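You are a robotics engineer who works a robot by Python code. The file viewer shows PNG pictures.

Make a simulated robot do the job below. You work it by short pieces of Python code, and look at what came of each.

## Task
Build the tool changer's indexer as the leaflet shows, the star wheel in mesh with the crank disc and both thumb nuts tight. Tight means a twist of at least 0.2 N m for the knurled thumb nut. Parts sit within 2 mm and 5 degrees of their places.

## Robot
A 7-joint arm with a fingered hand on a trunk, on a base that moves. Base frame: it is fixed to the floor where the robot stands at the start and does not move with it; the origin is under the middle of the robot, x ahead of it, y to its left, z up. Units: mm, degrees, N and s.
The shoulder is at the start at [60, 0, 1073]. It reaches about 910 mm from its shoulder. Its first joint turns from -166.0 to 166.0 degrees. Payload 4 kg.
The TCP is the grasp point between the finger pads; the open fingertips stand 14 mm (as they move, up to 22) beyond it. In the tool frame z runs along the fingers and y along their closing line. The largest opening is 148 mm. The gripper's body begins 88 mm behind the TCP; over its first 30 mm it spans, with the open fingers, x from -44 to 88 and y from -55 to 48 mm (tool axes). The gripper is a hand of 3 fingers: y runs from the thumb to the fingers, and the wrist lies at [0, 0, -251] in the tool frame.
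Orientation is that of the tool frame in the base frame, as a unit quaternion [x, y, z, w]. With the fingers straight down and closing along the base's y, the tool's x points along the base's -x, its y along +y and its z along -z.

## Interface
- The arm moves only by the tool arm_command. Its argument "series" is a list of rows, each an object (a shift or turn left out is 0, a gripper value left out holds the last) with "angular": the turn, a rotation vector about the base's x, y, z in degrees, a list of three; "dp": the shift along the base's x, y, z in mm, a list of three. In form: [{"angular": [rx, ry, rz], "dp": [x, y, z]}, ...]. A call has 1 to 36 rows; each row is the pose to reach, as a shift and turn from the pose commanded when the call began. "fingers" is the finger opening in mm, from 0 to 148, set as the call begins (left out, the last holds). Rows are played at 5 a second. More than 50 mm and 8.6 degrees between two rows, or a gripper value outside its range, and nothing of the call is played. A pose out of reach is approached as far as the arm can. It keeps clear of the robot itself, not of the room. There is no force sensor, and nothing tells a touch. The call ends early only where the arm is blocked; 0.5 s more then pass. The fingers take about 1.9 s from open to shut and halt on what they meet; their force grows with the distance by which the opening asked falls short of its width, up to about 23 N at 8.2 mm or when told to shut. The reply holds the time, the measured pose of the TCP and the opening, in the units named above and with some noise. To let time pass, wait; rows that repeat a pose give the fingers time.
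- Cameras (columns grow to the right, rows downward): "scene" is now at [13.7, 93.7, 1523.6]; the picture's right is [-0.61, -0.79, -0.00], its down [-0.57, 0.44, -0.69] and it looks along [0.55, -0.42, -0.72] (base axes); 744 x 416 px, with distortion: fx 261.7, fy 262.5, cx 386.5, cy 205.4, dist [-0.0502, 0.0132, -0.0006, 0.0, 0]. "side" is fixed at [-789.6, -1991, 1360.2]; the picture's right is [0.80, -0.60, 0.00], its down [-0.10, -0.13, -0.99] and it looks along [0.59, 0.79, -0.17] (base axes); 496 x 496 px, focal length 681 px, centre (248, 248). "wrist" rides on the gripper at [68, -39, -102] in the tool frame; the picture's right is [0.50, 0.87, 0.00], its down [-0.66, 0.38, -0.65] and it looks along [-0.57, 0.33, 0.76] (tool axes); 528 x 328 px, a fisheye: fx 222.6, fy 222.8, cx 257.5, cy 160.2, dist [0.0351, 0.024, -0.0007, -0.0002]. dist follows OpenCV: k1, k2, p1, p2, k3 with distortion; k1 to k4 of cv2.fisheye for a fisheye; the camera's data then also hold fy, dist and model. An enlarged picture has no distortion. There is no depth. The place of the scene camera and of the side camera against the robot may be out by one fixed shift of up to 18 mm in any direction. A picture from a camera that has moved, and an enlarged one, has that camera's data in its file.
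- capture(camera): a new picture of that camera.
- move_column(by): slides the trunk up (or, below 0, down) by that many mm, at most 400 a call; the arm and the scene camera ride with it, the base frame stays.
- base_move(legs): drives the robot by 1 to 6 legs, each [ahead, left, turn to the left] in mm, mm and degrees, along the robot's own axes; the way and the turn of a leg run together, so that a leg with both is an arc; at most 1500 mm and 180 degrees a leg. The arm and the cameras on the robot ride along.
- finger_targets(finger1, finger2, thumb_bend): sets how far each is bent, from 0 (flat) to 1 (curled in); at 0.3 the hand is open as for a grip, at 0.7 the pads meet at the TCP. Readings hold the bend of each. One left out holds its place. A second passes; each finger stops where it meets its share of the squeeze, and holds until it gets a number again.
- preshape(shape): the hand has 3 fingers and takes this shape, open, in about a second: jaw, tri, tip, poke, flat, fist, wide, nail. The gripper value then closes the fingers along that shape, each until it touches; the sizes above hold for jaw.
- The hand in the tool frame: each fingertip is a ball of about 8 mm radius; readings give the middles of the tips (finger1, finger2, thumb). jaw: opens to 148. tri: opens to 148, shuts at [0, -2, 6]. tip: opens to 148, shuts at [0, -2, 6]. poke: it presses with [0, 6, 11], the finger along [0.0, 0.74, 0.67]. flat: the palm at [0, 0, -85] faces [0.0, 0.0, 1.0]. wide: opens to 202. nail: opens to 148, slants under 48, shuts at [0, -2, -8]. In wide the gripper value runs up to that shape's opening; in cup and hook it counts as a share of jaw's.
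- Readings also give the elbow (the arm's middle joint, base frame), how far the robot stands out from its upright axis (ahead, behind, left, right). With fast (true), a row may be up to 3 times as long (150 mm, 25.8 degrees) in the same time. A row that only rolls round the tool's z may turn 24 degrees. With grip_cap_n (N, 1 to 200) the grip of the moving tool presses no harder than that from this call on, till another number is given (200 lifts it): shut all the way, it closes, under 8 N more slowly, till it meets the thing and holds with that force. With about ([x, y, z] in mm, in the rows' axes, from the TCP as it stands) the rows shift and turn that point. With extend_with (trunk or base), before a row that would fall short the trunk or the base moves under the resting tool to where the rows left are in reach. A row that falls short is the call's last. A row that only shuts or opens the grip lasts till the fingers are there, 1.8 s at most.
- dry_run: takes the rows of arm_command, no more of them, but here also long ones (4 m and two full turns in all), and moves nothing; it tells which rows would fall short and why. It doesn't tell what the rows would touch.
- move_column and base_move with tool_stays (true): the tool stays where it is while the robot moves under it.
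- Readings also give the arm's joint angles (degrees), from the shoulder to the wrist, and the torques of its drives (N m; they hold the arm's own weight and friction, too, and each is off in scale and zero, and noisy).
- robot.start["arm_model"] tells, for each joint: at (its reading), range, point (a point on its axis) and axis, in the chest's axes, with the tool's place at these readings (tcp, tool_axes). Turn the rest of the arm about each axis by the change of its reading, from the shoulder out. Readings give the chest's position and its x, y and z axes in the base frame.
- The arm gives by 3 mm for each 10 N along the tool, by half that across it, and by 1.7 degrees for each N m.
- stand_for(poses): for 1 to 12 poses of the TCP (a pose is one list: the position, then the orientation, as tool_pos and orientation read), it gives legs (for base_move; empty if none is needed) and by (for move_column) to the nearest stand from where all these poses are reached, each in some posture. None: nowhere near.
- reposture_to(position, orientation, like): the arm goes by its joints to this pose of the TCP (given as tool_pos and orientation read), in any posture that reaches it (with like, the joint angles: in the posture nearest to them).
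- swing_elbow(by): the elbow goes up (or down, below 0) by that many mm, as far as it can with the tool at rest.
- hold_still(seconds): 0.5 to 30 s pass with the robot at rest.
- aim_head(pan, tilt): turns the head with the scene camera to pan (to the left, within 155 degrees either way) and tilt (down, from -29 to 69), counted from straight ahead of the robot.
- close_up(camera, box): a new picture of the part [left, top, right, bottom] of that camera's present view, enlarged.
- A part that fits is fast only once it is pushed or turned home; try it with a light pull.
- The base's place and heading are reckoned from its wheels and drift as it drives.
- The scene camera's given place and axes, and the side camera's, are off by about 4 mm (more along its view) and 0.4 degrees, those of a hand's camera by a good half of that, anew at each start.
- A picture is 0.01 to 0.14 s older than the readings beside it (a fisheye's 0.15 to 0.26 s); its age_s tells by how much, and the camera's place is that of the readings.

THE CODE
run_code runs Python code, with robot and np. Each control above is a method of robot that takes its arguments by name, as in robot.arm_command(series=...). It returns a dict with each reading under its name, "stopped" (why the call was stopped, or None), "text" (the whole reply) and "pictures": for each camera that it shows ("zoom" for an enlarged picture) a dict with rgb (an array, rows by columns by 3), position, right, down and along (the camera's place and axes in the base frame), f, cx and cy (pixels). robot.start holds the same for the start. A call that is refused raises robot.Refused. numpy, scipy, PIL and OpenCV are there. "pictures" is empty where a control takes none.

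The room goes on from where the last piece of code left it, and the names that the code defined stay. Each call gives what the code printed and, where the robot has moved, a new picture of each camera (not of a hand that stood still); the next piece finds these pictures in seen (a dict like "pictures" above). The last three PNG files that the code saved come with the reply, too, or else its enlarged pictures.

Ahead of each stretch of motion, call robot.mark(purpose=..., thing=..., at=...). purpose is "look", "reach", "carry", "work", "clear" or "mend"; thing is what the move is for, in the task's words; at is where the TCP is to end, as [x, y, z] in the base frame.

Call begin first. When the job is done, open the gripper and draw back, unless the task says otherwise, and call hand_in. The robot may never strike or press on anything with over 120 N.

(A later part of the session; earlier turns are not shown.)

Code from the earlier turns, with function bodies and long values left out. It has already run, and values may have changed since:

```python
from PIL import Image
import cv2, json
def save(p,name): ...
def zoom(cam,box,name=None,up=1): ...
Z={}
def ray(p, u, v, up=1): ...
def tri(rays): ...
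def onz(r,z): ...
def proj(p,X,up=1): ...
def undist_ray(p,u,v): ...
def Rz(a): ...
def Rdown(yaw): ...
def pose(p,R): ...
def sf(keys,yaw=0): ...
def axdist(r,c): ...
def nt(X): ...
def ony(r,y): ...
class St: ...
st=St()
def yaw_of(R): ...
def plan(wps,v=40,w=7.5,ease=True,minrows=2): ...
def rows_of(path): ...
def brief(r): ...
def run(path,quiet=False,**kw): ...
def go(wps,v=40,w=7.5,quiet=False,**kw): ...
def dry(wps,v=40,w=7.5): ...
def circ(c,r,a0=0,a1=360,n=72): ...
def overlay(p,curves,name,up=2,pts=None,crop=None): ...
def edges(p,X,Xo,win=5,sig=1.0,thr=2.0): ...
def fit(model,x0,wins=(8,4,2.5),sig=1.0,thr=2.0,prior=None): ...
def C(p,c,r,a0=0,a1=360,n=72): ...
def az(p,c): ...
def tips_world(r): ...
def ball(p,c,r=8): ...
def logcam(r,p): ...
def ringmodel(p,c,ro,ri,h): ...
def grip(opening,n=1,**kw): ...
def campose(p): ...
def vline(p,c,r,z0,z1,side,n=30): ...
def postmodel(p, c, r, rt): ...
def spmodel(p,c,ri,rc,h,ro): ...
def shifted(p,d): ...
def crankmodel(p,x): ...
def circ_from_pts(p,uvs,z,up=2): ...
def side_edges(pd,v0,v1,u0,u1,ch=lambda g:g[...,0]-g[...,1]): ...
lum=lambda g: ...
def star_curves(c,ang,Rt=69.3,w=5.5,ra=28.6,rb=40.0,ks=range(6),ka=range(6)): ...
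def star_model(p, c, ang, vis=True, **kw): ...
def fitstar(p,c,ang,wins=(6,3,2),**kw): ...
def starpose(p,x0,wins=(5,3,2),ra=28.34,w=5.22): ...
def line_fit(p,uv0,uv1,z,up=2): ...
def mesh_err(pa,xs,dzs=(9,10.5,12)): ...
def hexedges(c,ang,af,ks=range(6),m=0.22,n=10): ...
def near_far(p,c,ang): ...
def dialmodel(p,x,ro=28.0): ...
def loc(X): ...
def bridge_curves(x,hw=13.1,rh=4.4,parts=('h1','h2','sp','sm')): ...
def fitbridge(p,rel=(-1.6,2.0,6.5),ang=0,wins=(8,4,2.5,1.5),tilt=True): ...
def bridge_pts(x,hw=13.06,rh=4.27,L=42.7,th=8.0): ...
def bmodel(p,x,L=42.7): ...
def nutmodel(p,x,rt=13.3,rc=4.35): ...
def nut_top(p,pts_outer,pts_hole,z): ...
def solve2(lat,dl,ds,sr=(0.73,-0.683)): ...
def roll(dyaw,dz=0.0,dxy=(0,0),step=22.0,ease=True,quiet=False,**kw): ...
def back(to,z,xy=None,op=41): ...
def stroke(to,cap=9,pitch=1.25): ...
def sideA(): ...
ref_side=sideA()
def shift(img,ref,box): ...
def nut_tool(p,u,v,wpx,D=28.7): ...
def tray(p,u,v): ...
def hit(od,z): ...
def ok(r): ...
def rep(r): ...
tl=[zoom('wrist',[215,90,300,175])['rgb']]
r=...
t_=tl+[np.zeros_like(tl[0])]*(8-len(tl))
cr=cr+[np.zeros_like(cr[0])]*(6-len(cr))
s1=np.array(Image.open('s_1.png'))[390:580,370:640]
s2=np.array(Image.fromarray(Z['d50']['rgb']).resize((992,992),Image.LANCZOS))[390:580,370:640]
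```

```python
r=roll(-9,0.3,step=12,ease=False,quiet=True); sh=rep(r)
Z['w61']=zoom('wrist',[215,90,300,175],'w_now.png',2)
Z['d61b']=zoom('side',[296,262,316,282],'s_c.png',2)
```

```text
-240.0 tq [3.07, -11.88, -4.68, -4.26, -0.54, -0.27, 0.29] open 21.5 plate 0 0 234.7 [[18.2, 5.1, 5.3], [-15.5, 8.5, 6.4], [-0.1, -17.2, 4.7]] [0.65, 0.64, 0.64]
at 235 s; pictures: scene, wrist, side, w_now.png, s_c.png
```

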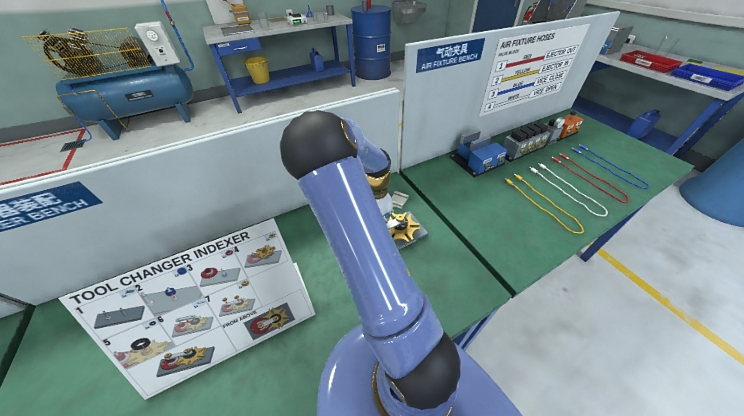

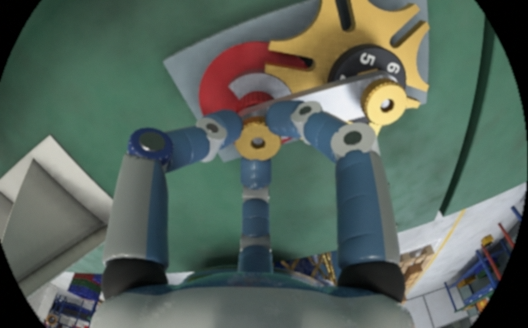

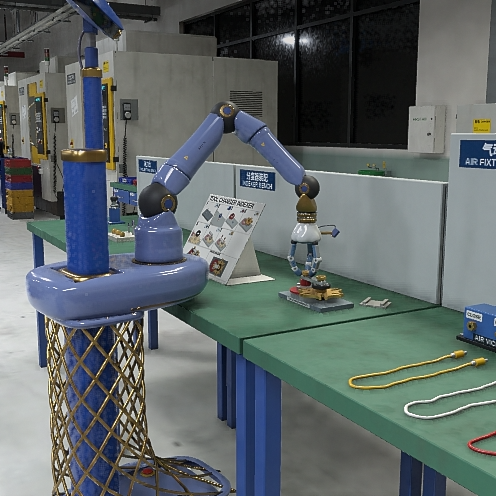

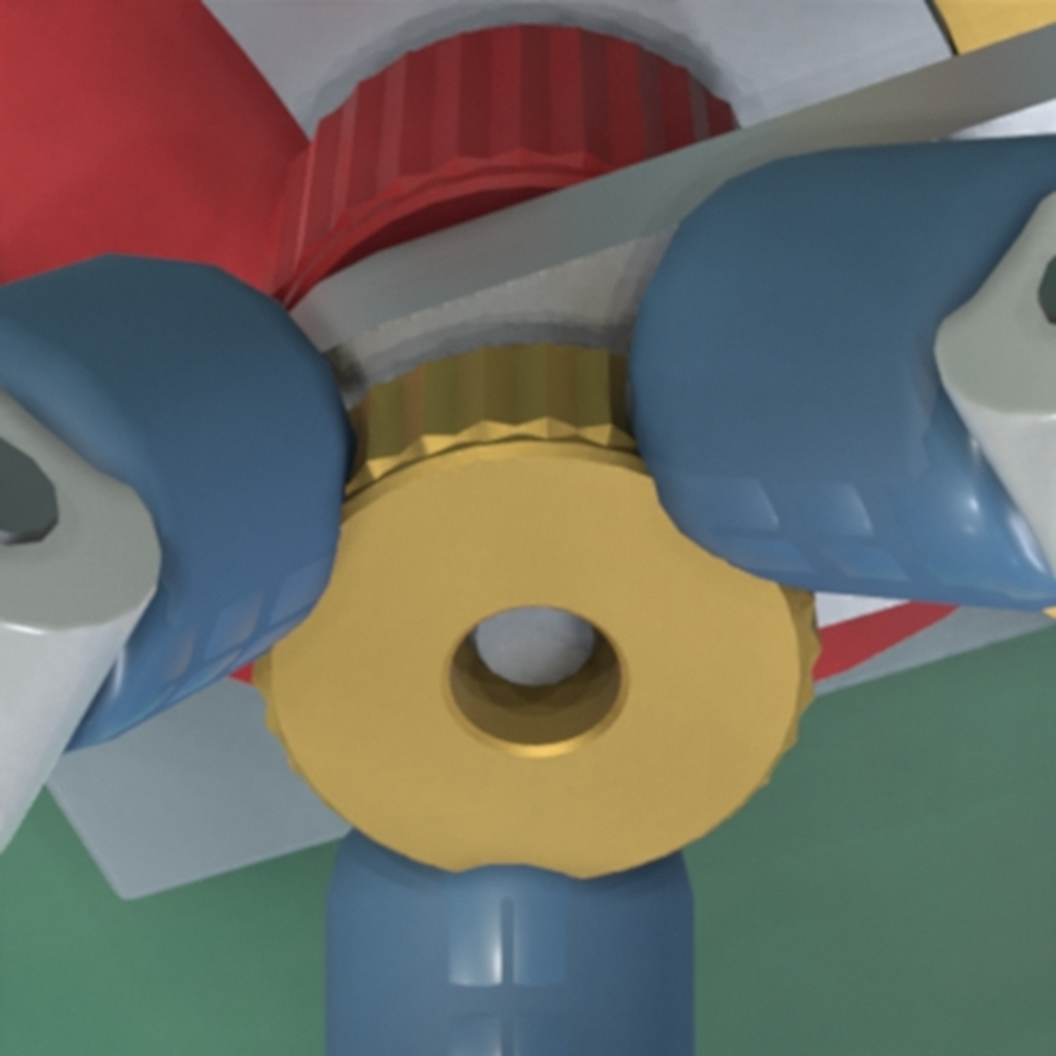

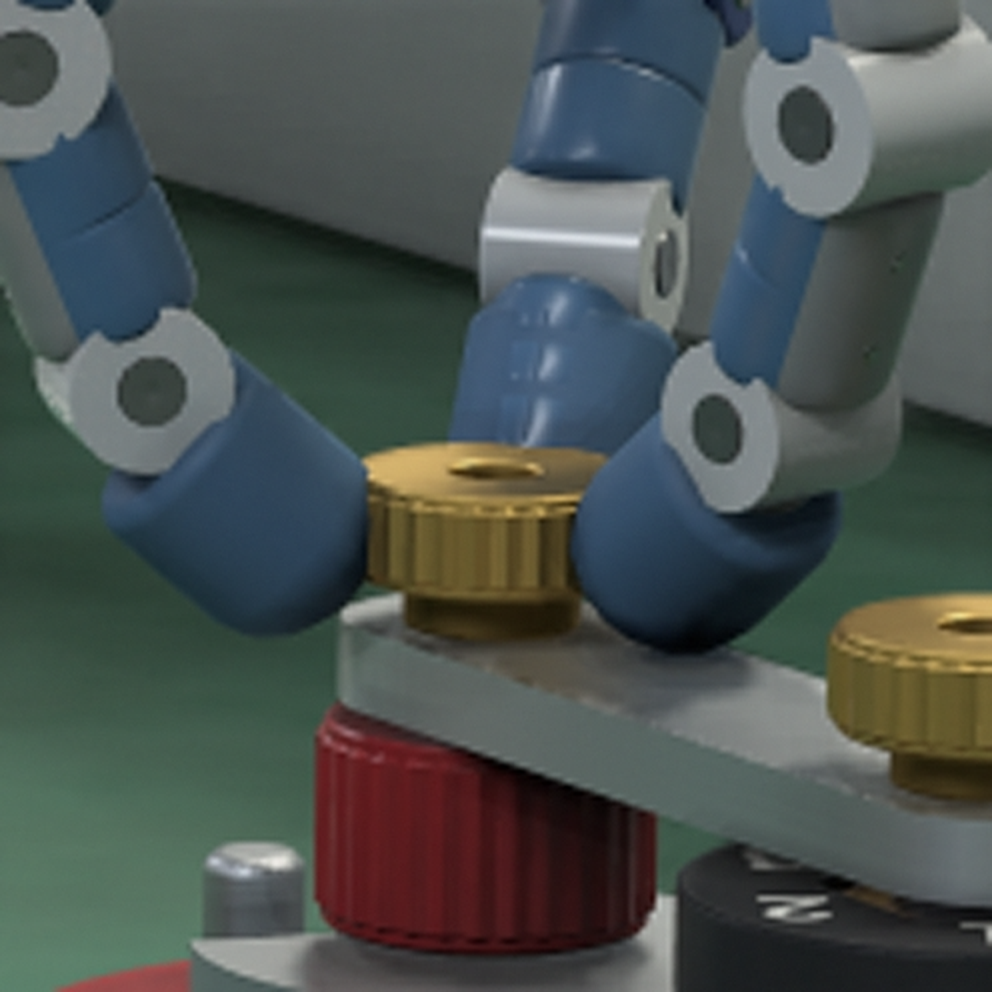

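```python
def sub(a_,b_,box):
    x0,y0,x1,y1=[v//2 for v in box]
    A=cv2.cvtColor(a_['rgb'],cv2.COLOR_RGB2GRAY).astype(np.float32);B=cv2.cvtColor(b_['rgb'],cv2.COLOR_RGB2GRAY).astype(np.float32)
    def hp(I): return cv2.GaussianBlur(I,(0,0),1)-cv2.GaussianBlur(I,(0,0),4)
    A=hp(A);B=hp(B)
    T=A[y0:y1,x0:x1]
    best=None
    for dy in np.arange(-3,3.01,0.125):
        for dx in np.arange(-2,2.01,0.25):
            S=cv2.warpAffine(B,np.float32([[1,0,-(x0+dx)],[0,1,-(y0+dy)]]),(x1-x0,y1-y0),flags=cv2.INTER_CUBIC)
            c=(S*T).sum()/np.sqrt((S*S).sum()*(T*T).sum())
            if best is None or c>best[0]: best=(c,dx*2,dy*2)
    return np.round(best,2)
regs={'nut1':(820,585,980,800),'knob':(300,880,670,965),'pin':(195,835,310,900),'dial':(670,840,800,980),'bridgeL':(330,660,480,760),'bridgeM':(560,740,800,880)}
for k in ('d55b','d57b','d59b','d60b','d61b'):
    print(k,{n:tuple(float(x) for x in sub(Z['d53b'],Z[k],bx)) for n,bx in regs.items()})
ims=[cv2.resize(Z[k]['rgb'][285:410,400:496],None,fx=4,fy=4,interpolation=cv2.INTER_CUBIC) for k in ('d53b','d57b','d59b','d61b')]
Image.fromarray(np.hstack(ims)).save('cmp.png')
```

```text
d55b {'nut1': (0.98, 0.0, 0.0), 'knob': (1.0, 0.0, 0.0), 'pin': (1.0, 0.0, 0.0), 'dial': (1.0, 0.0, 0.0), 'bridgeL': (1.0, 0.0, 0.0), 'bridgeM': (1.0, 0.0, 0.0)}
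d57b {'nut1': (0.8, -0.5, 0.25), 'knob': (0.99, 0.0, 0.0), 'pin': (1.0, 0.0, 0.0), 'dial': (0.99, 0.0, 0.0), 'bridgeL': (0.98, 0.0, 0.0), 'bridgeM': (0.92, -0.5, 0.0)}
d59b {'nut1': (0.89, -0.5, 1.25), 'knob': (0.99, 0.0, 0.0), 'pin': (1.0, 0.0, 0.0), 'dial': (0.99, 0.0, 0.0), 'bridgeL': (0.84, -0.5, 0.25), 'bridgeM': (0.97, -0.5, 0.25)}
d60b {'nut1': (0.91, -0.5, 1.25), 'knob': (1.0, 0.0, 0.0), 'pin': (1.0, 0.0, 0.0), 'dial': (0.99, 0.0, 0.0), 'bridgeL': (0.96, -0.5, 0.25), 'bridgeM': (0.97, -0.5, 0.5)}
d61b {'nut1': (0.89, -0.5, 1.0), 'knob': (1.0, 0.0, 0.0), 'pin': (0.99, 0.0, -0.25), 'dial': (0.99, 0.0, 0.0), 'bridgeL': (0.95, 0.0, 0.25), 'bridgeM': (0.98, -0.5, 0.25)}
at 235 s; pictures: cmp.png
```

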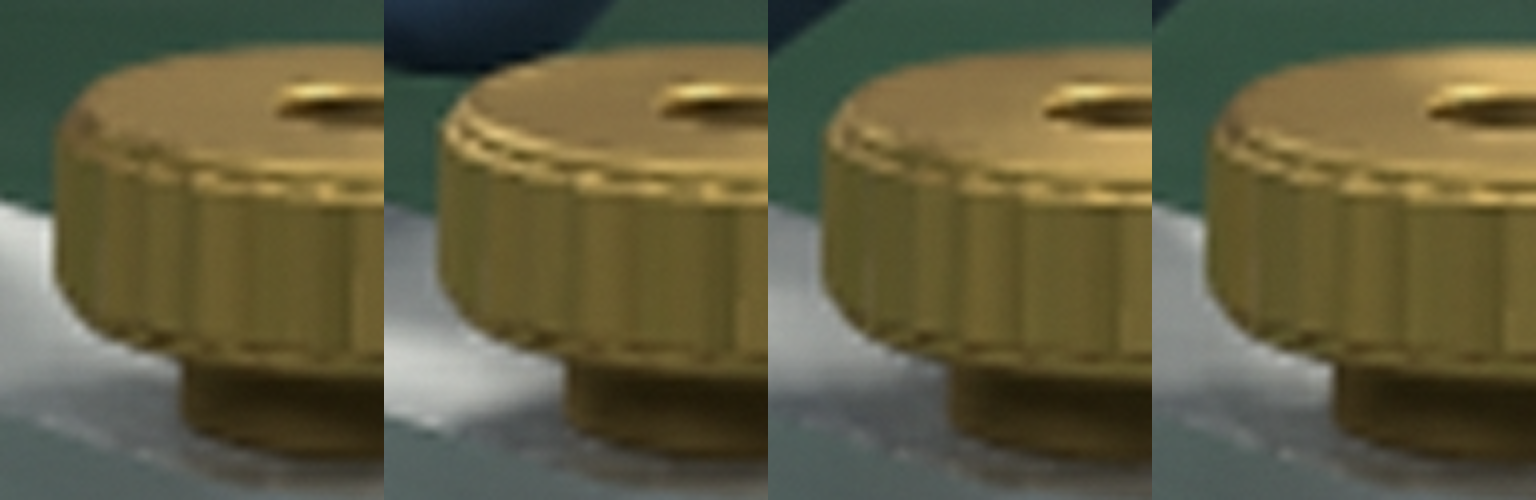

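```python
robot.mark(purpose='work',thing='thumb nut',at=[573.6,-477.1,937.9])
r=grip(38,1,quiet=True)
r=run([np.r_[573.6,-477.1,938.7,-229],np.r_[573.6,-477.1,938.7,-207],np.r_[573.6,-477.1,938.3,-185],np.r_[573.6,-477.1,938.0,-174]])
Z['d62']=zoom('side',[296,262,316,282],'s_0.png',2)
r=grip(0,1,grip_cap_n=17)
tl=[zoom('wrist',[215,90,300,175])['rgb']]; sl=[zoom('side',[296,262,316,282])['rgb']]
for k,d_ in enumerate([15,8,7,6]):
    r=roll(-d_,-0.2 if k==0 else 0,step=15,ease=False,quiet=True); sh=rep(r)
    tl.append(zoom('wrist',[215,90,300,175])['rgb']); sl.append(zoom('side',[296,262,316,282])['rgb'])
    f1,f2,th=np.array(r['fingertips'])
    odd=(np.degrees(np.arctan2(f1[1],f1[0]))>40) or (np.degrees(np.arctan2(f2[1],f2[0]))%360>162) or min(f1[2],f2[2],th[2])<3.2
    if r['joint torques'][6]>0.35 or abs(sh[0])>3 or max(r['bend'])>0.675 or odd: break
cr=[cv2.resize(t[150:400,110:400],None,fx=1.8,fy=1.8,interpolation=cv2.INTER_CUBIC) for t in tl]
cr=cr+[np.zeros_like(cr[0])]*(6-len(cr))
Image.fromarray(np.vstack([np.hstack(cr[:3]),np.hstack(cr[3:])])).save('tl3.png')
Image.fromarray(np.hstack([cv2.resize(s[200:340,160:340],None,fx=2,fy=2,interpolation=cv2.INTER_CUBIC) for s in sl])).save('sl.png')
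```

```text
t 237.4 pos [575.7, -478.4, 938.6] yaw -173.7 tilt [0.34 0.02] open 39.0 stopped None
  q [7.9, 34.4, -24.7, 109.4, 21.6, 40.5, 38.3] tq [0.4, -13.27, -1.38, -5.0, -0.02, 0.06, 0.01] chest [125.0, -273.9, 1151.6] elbow [397.8, -318.0, 1412.3]
  tips [[23.7, 13.5, 4.8], [-24.3, 14.1, 5.9], [-0.5, -26.8, 6.0]] bend [0.6, 0.6, 0.6] cmd [ 573.6 -477.1  938. ] -174.0
t 238.7 pos [576.1, -477.6, 938.3] yaw -174.0 tilt [0.34 0.13] open 22.5 stopped None
  q [7.9, 34.4, -24.7, 109.4, 21.8, 40.6, 38.5] tq [0.67, -12.92, -2.38, -5.53, -0.26, -0.09, 0.03] chest [125.2, -273.5, 1151.5] elbow [397.4, -321.0, 1409.5]
  tips [[16.3, 9.3, 5.4], [-16.0, 10.8, 5.1], [-0.6, -18.0, 6.5]] bend [0.65, 0.65, 0.64] cmd [ 573.6 -477.1  938. ] -174.0
-189.0 tq [1.21, -14.29, -2.55, -5.95, -0.01, -0.35, 0.12] open 22.3 plate 0 0 239.4 [[16.9, 6.3, 5.2], [-12.8, 12.3, 4.7], [-0.6, -18.0, 6.5]] [0.65, 0.65, 0.64]
-197.0 tq [0.86, -13.43, -3.36, -6.22, -0.01, -0.25, 0.22] open 21.6 plate 0 0 240.0 [[19.0, 5.6, 4.6], [-14.1, 11.0, 5.4], [0.1, -18.0, 6.2]] [0.65, 0.65, 0.65]
-204.0 tq [1.87, -13.46, -4.14, -5.42, -0.32, -0.41, 0.33] open 21.9 plate 0 0 240.6 [[18.1, 4.5, 4.8], [-14.8, 11.0, 4.3], [0.1, -18.0, 6.2]] [0.65, 0.65, 0.65]
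-210.0 tq [2.61, -11.79, -4.17, -3.57, -0.73, 0.35, 0.33] open 21.9 plate 0 0 241.3 [[17.2, 5.0, 3.6], [-16.1, 10.9, 5.4], [-0.3, -16.8, 4.7]] [0.66, 0.64, 0.65]
at 241 s; pictures: scene, wrist, side, s_0.png, tl3.png, sl.png
```

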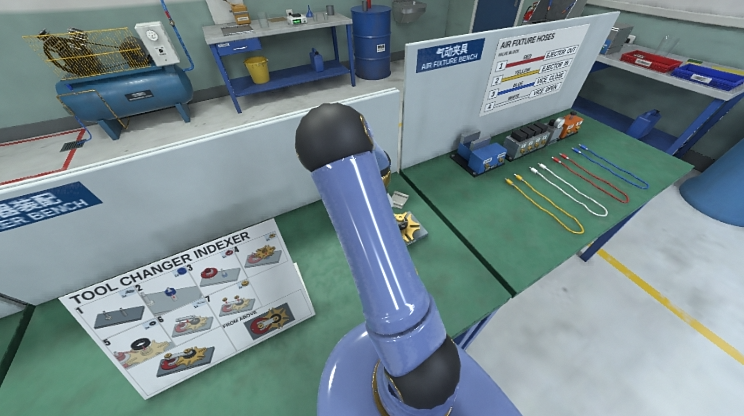

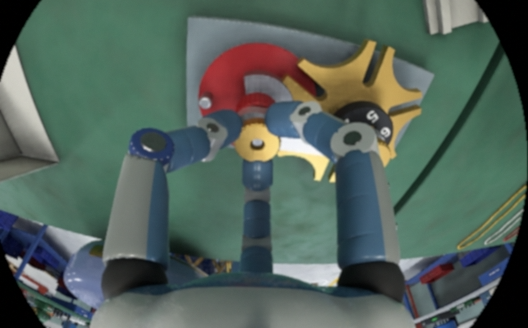

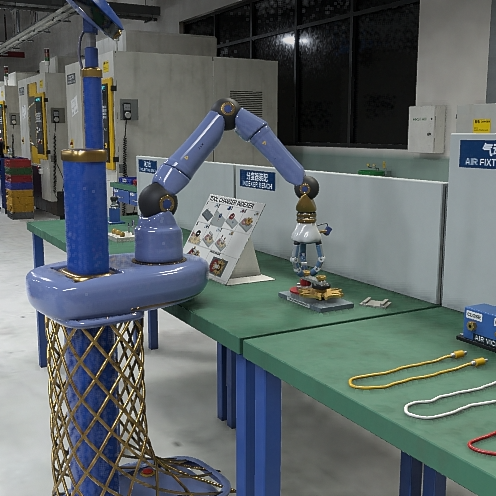

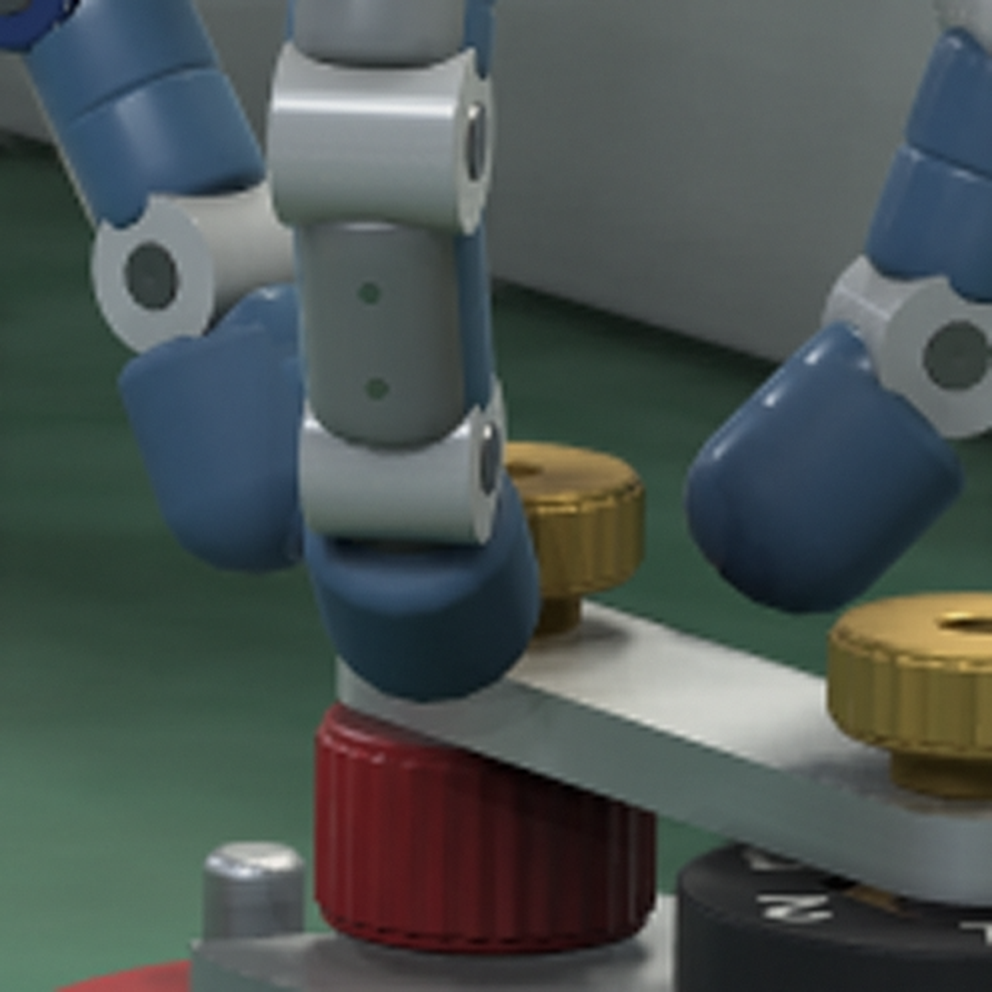

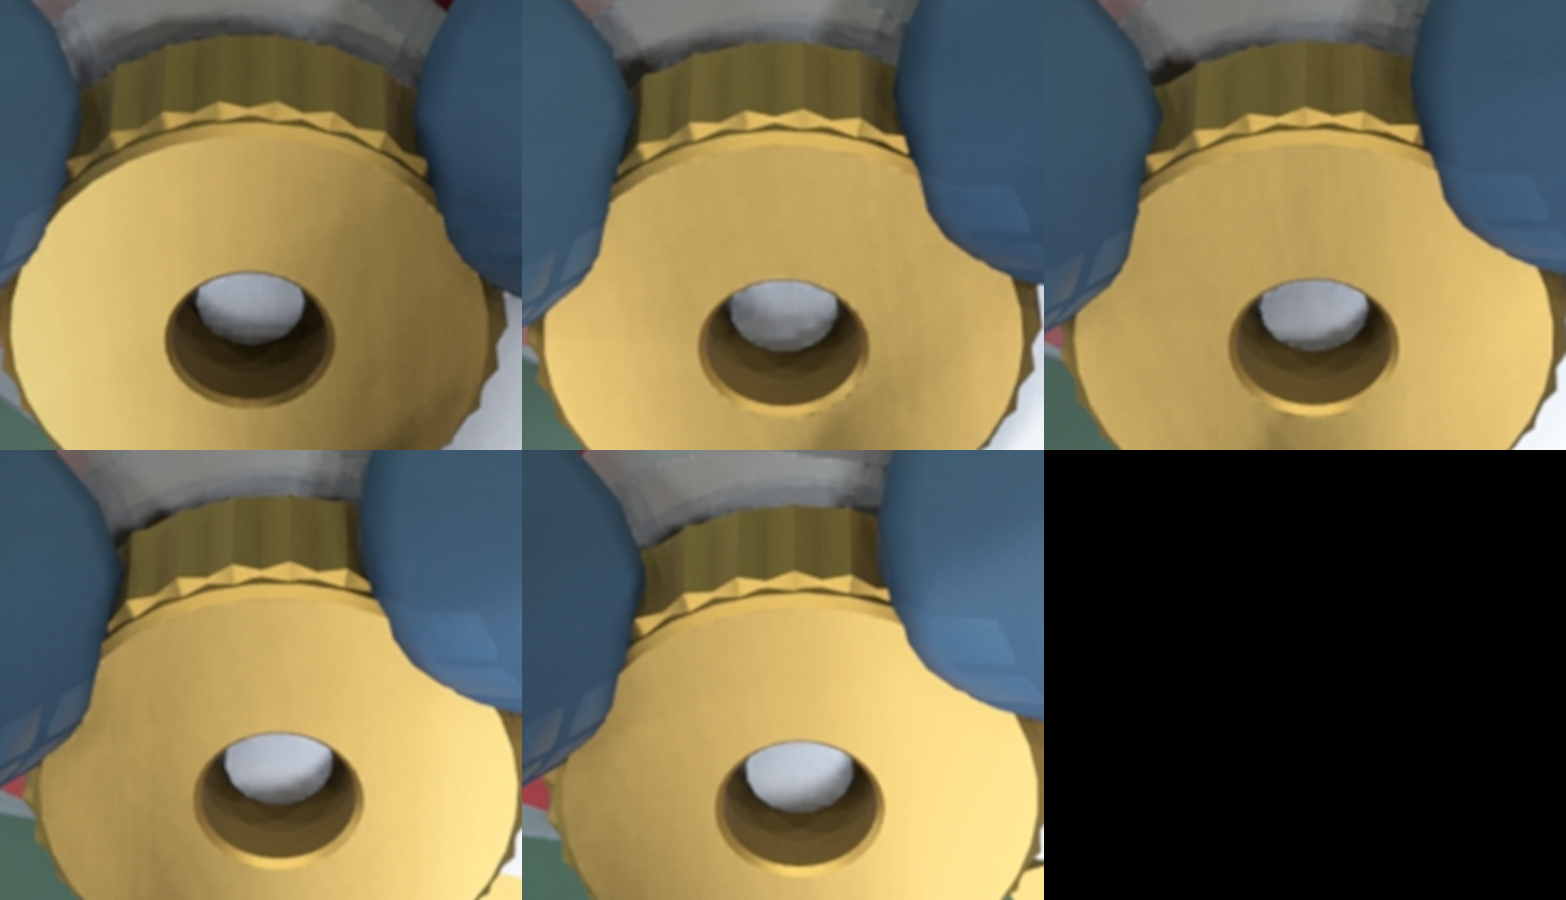

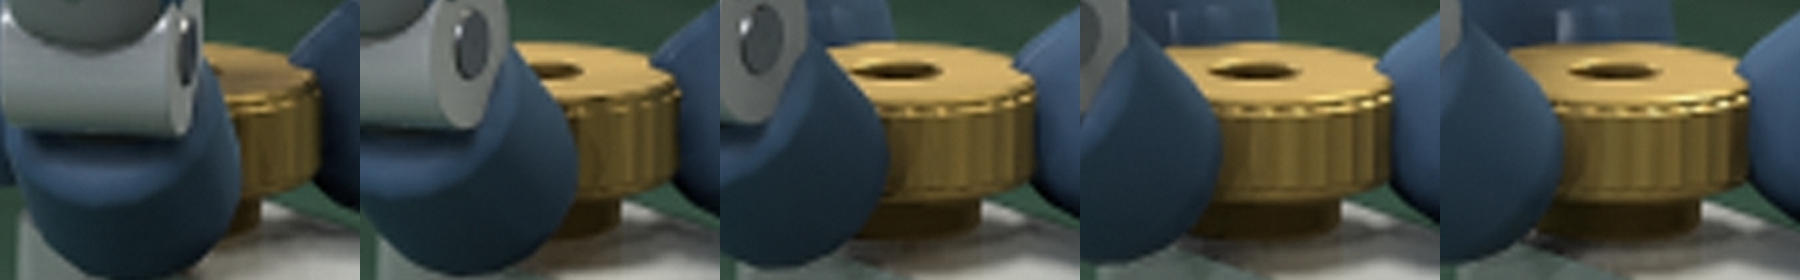

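```python
robot.mark(purpose='clear',thing='thumb nut',at=[548,-492,1095])
r=grip(60,1,quiet=True)
wps=[((573.6,-477.1,970),-210),((548,-492,1095),-210)]
path=plan(wps,v=40,w=8.0)
d=robot.dry_run(series=rows_of(path)); print(d['text'])
r=run(path,fingers=60)
Z['dF']=zoom('side',[272,258,358,318],'s_now.png',2)
Z['wF']=zoom('wrist',[175,10,345,140],'w_now.png',2)
```

```text
every row is in reach
fingertips at the last pose, as now bent (base frame): [[569.0, -525.0, 1089.0], [511.0, -492.0, 1089.0], [569.0, -460.0, 1090.0]]
t 244.7 pos [549.1, -492.0, 1095.8] yaw 150.0 tilt [ 0.11 -0.03] open 61.5 stopped None
  q [-4.7, 19.6, -43.3, 103.2, 14.9, 63.0, 76.2] tq [0.4, -9.46, -1.36, -6.64, 0.02, 0.11, 0.06] chest [125.0, -273.4, 1152.1] elbow [327.5, -287.1, 1459.6]
  tips [[32.6, 19.0, 5.9], [-33.3, 18.9, 6.0], [-0.5, -38.3, 5.0]] bend [0.54, 0.54, 0.53] cmd [ 548. -492. 1095.] -210.0
at 245 s; pictures: scene, wrist, side, s_now.png, w_now.png
```

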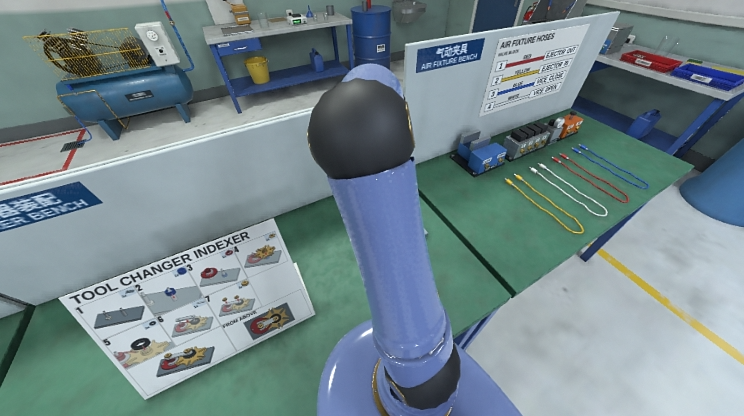

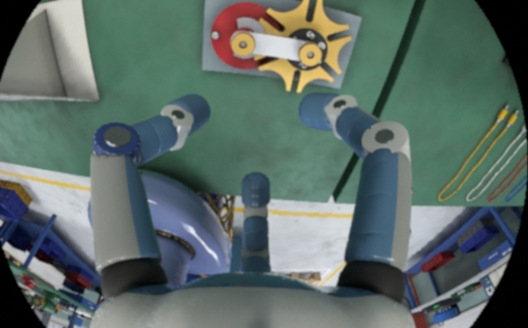

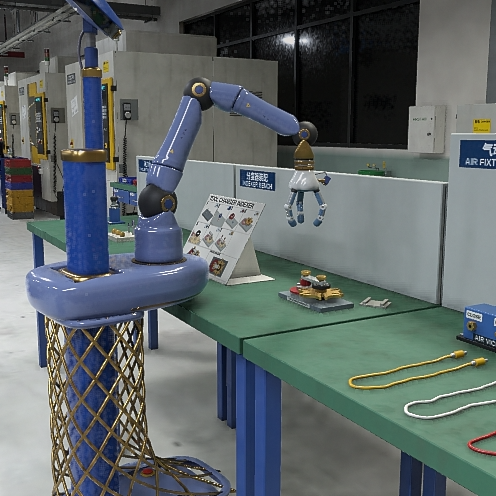

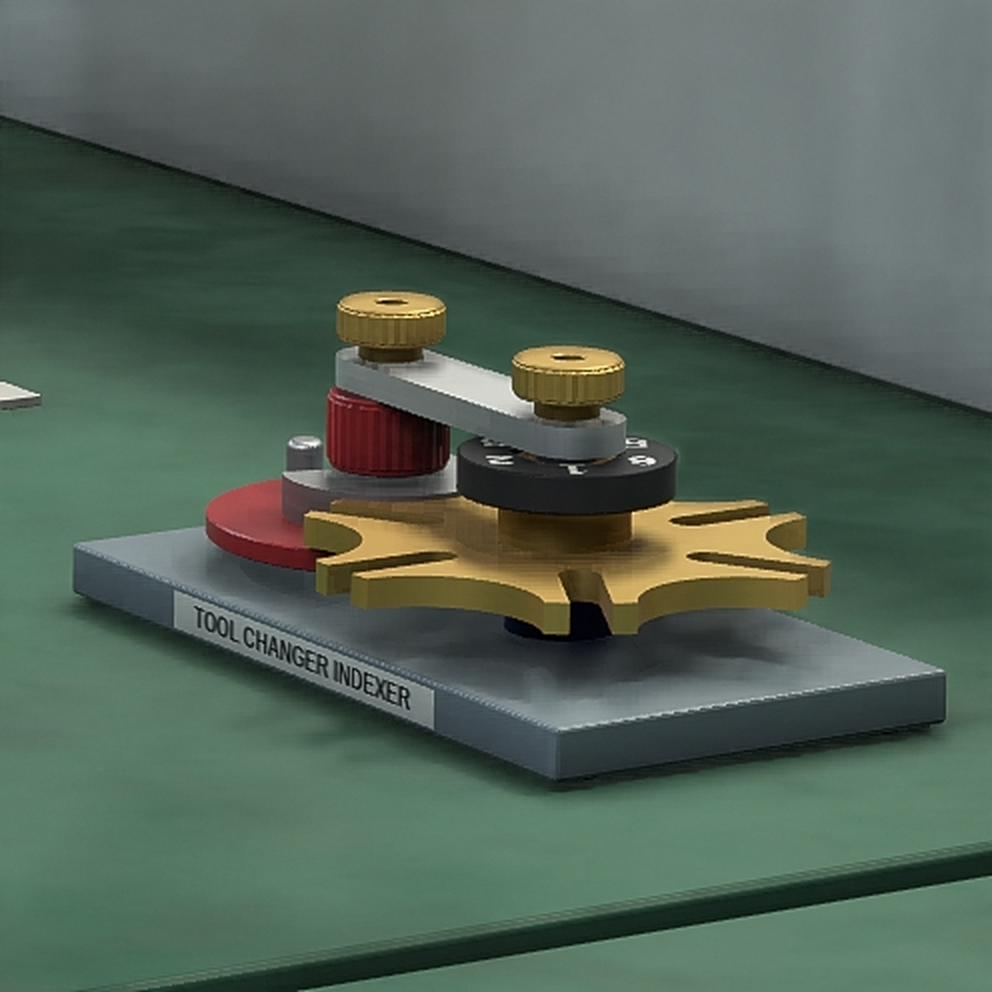

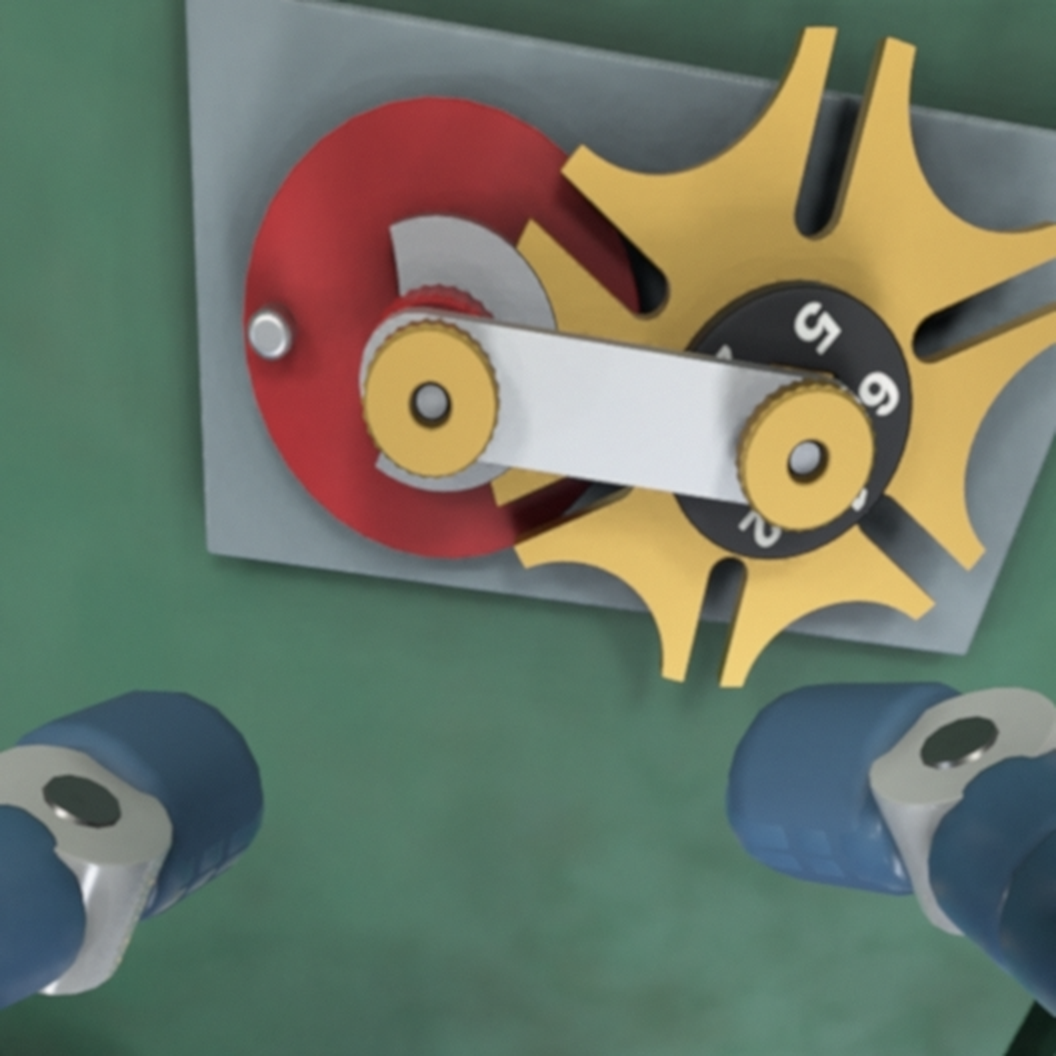

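```python
zoom('scene',[232,295,302,350],'leaf_top.png',1.5)
zoom('scene',[55,215,320,402],'leaf_all.png',2)
zoom('wrist',[195,0,375,100],'w_now.png',2)
print(shift(sideA(),ref_side,(330,370,470,460)))
```

```text
(np.int64(0), np.int64(0), 0.94)
at 245 s; pictures: leaf_top.png, leaf_all.png, w_now.png
```

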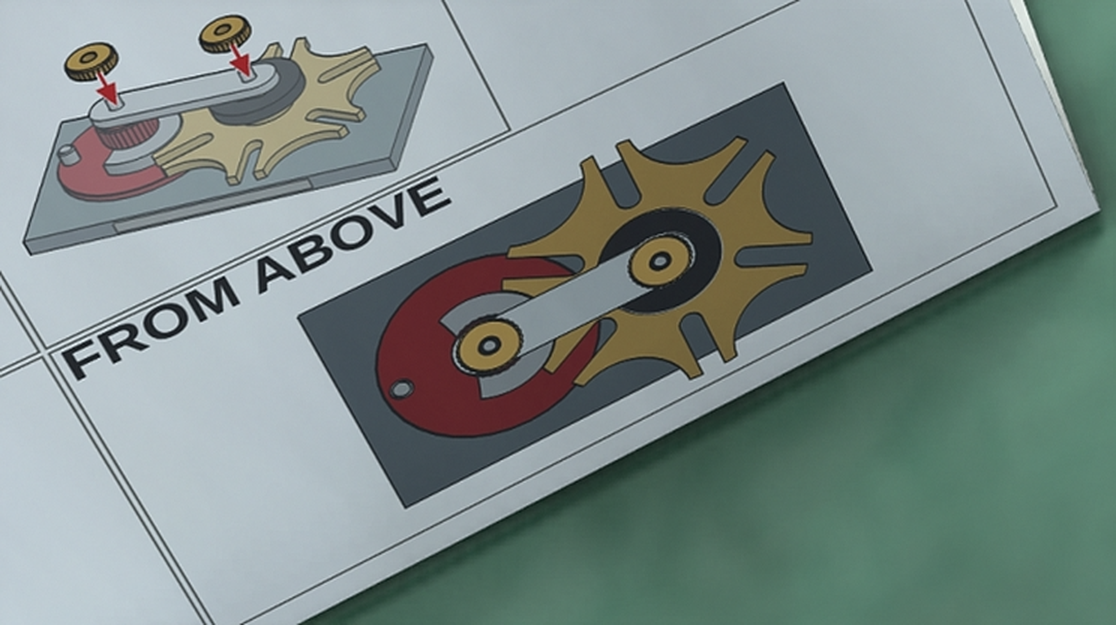

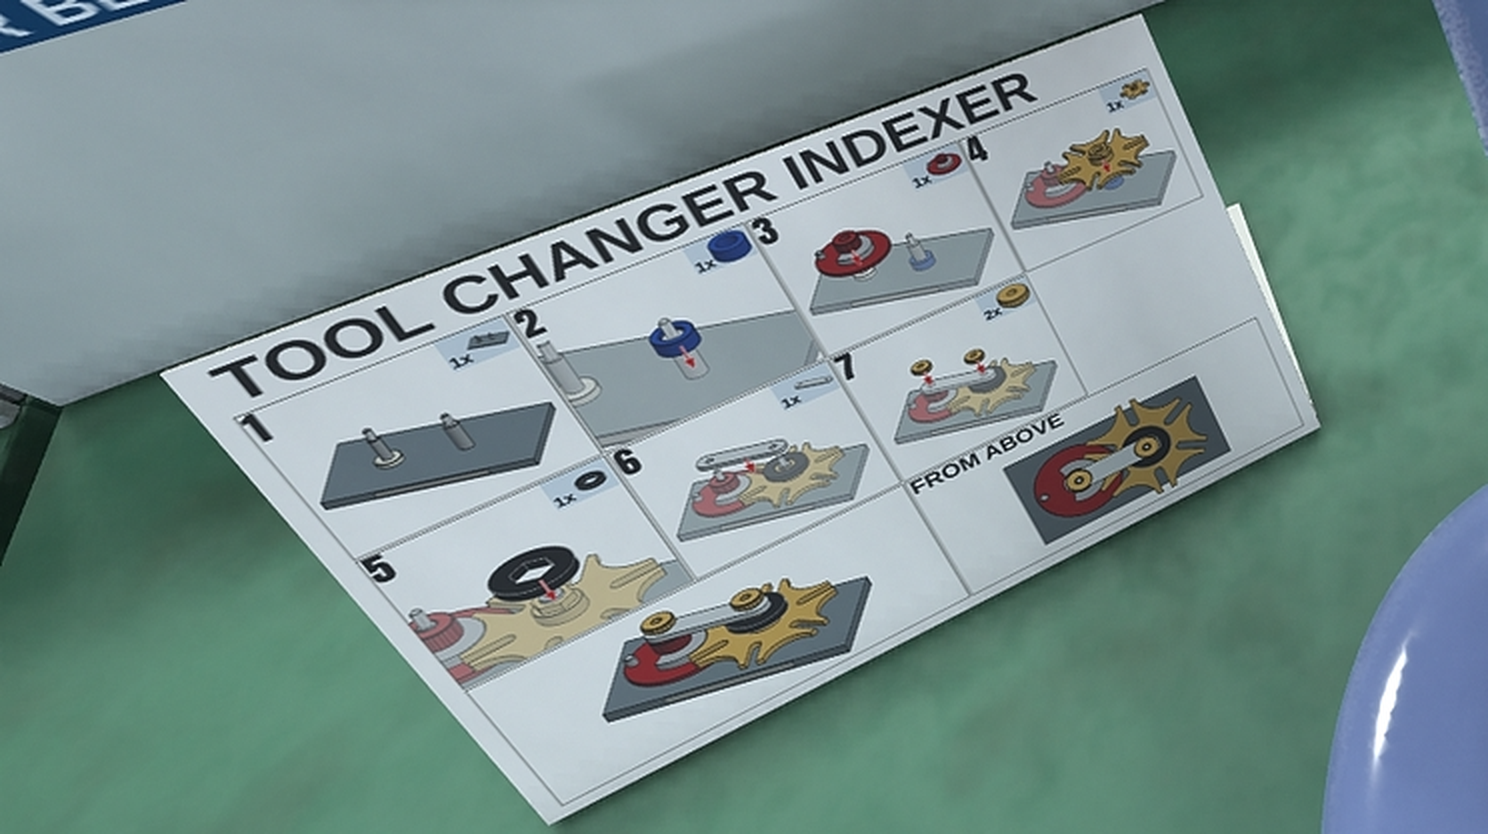

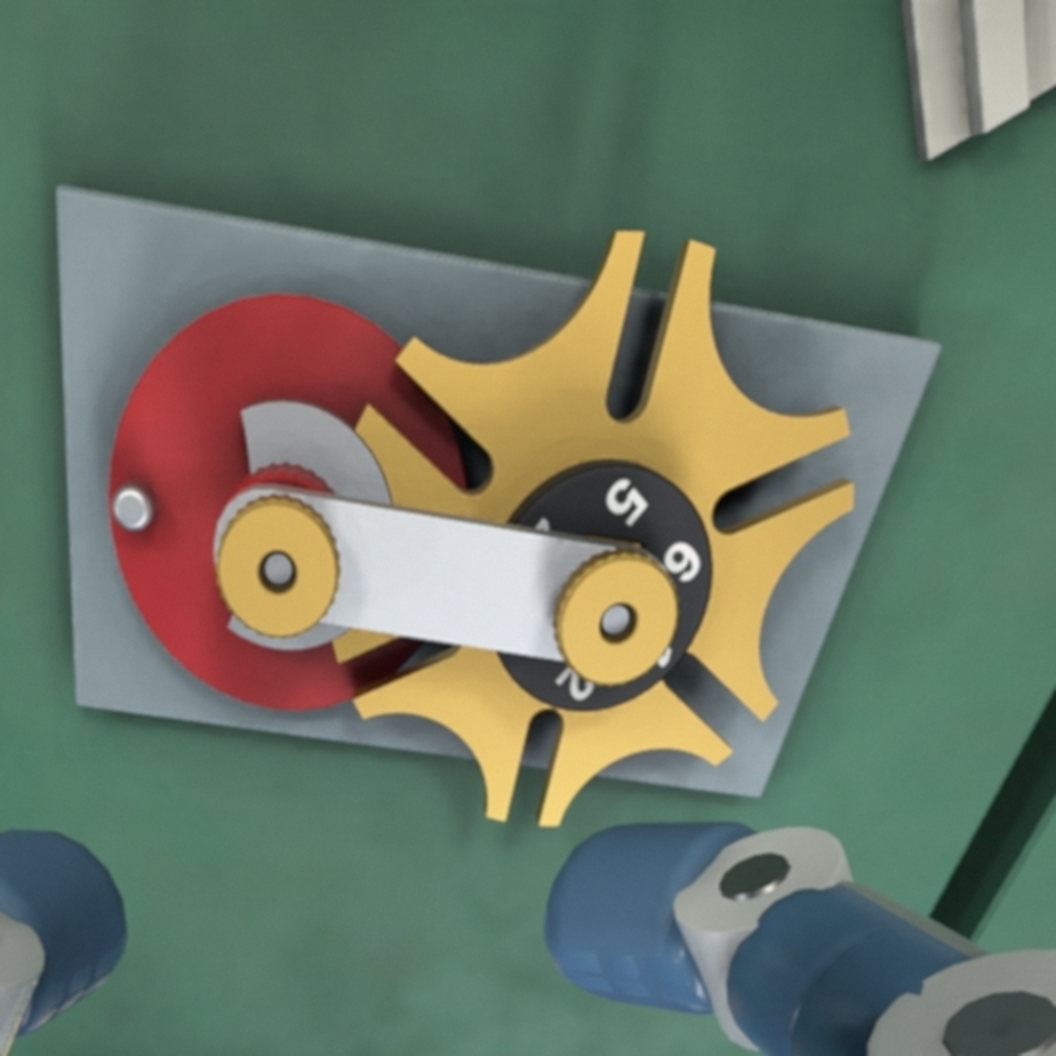

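Request:
hand_in()

```text
Handed in.
```

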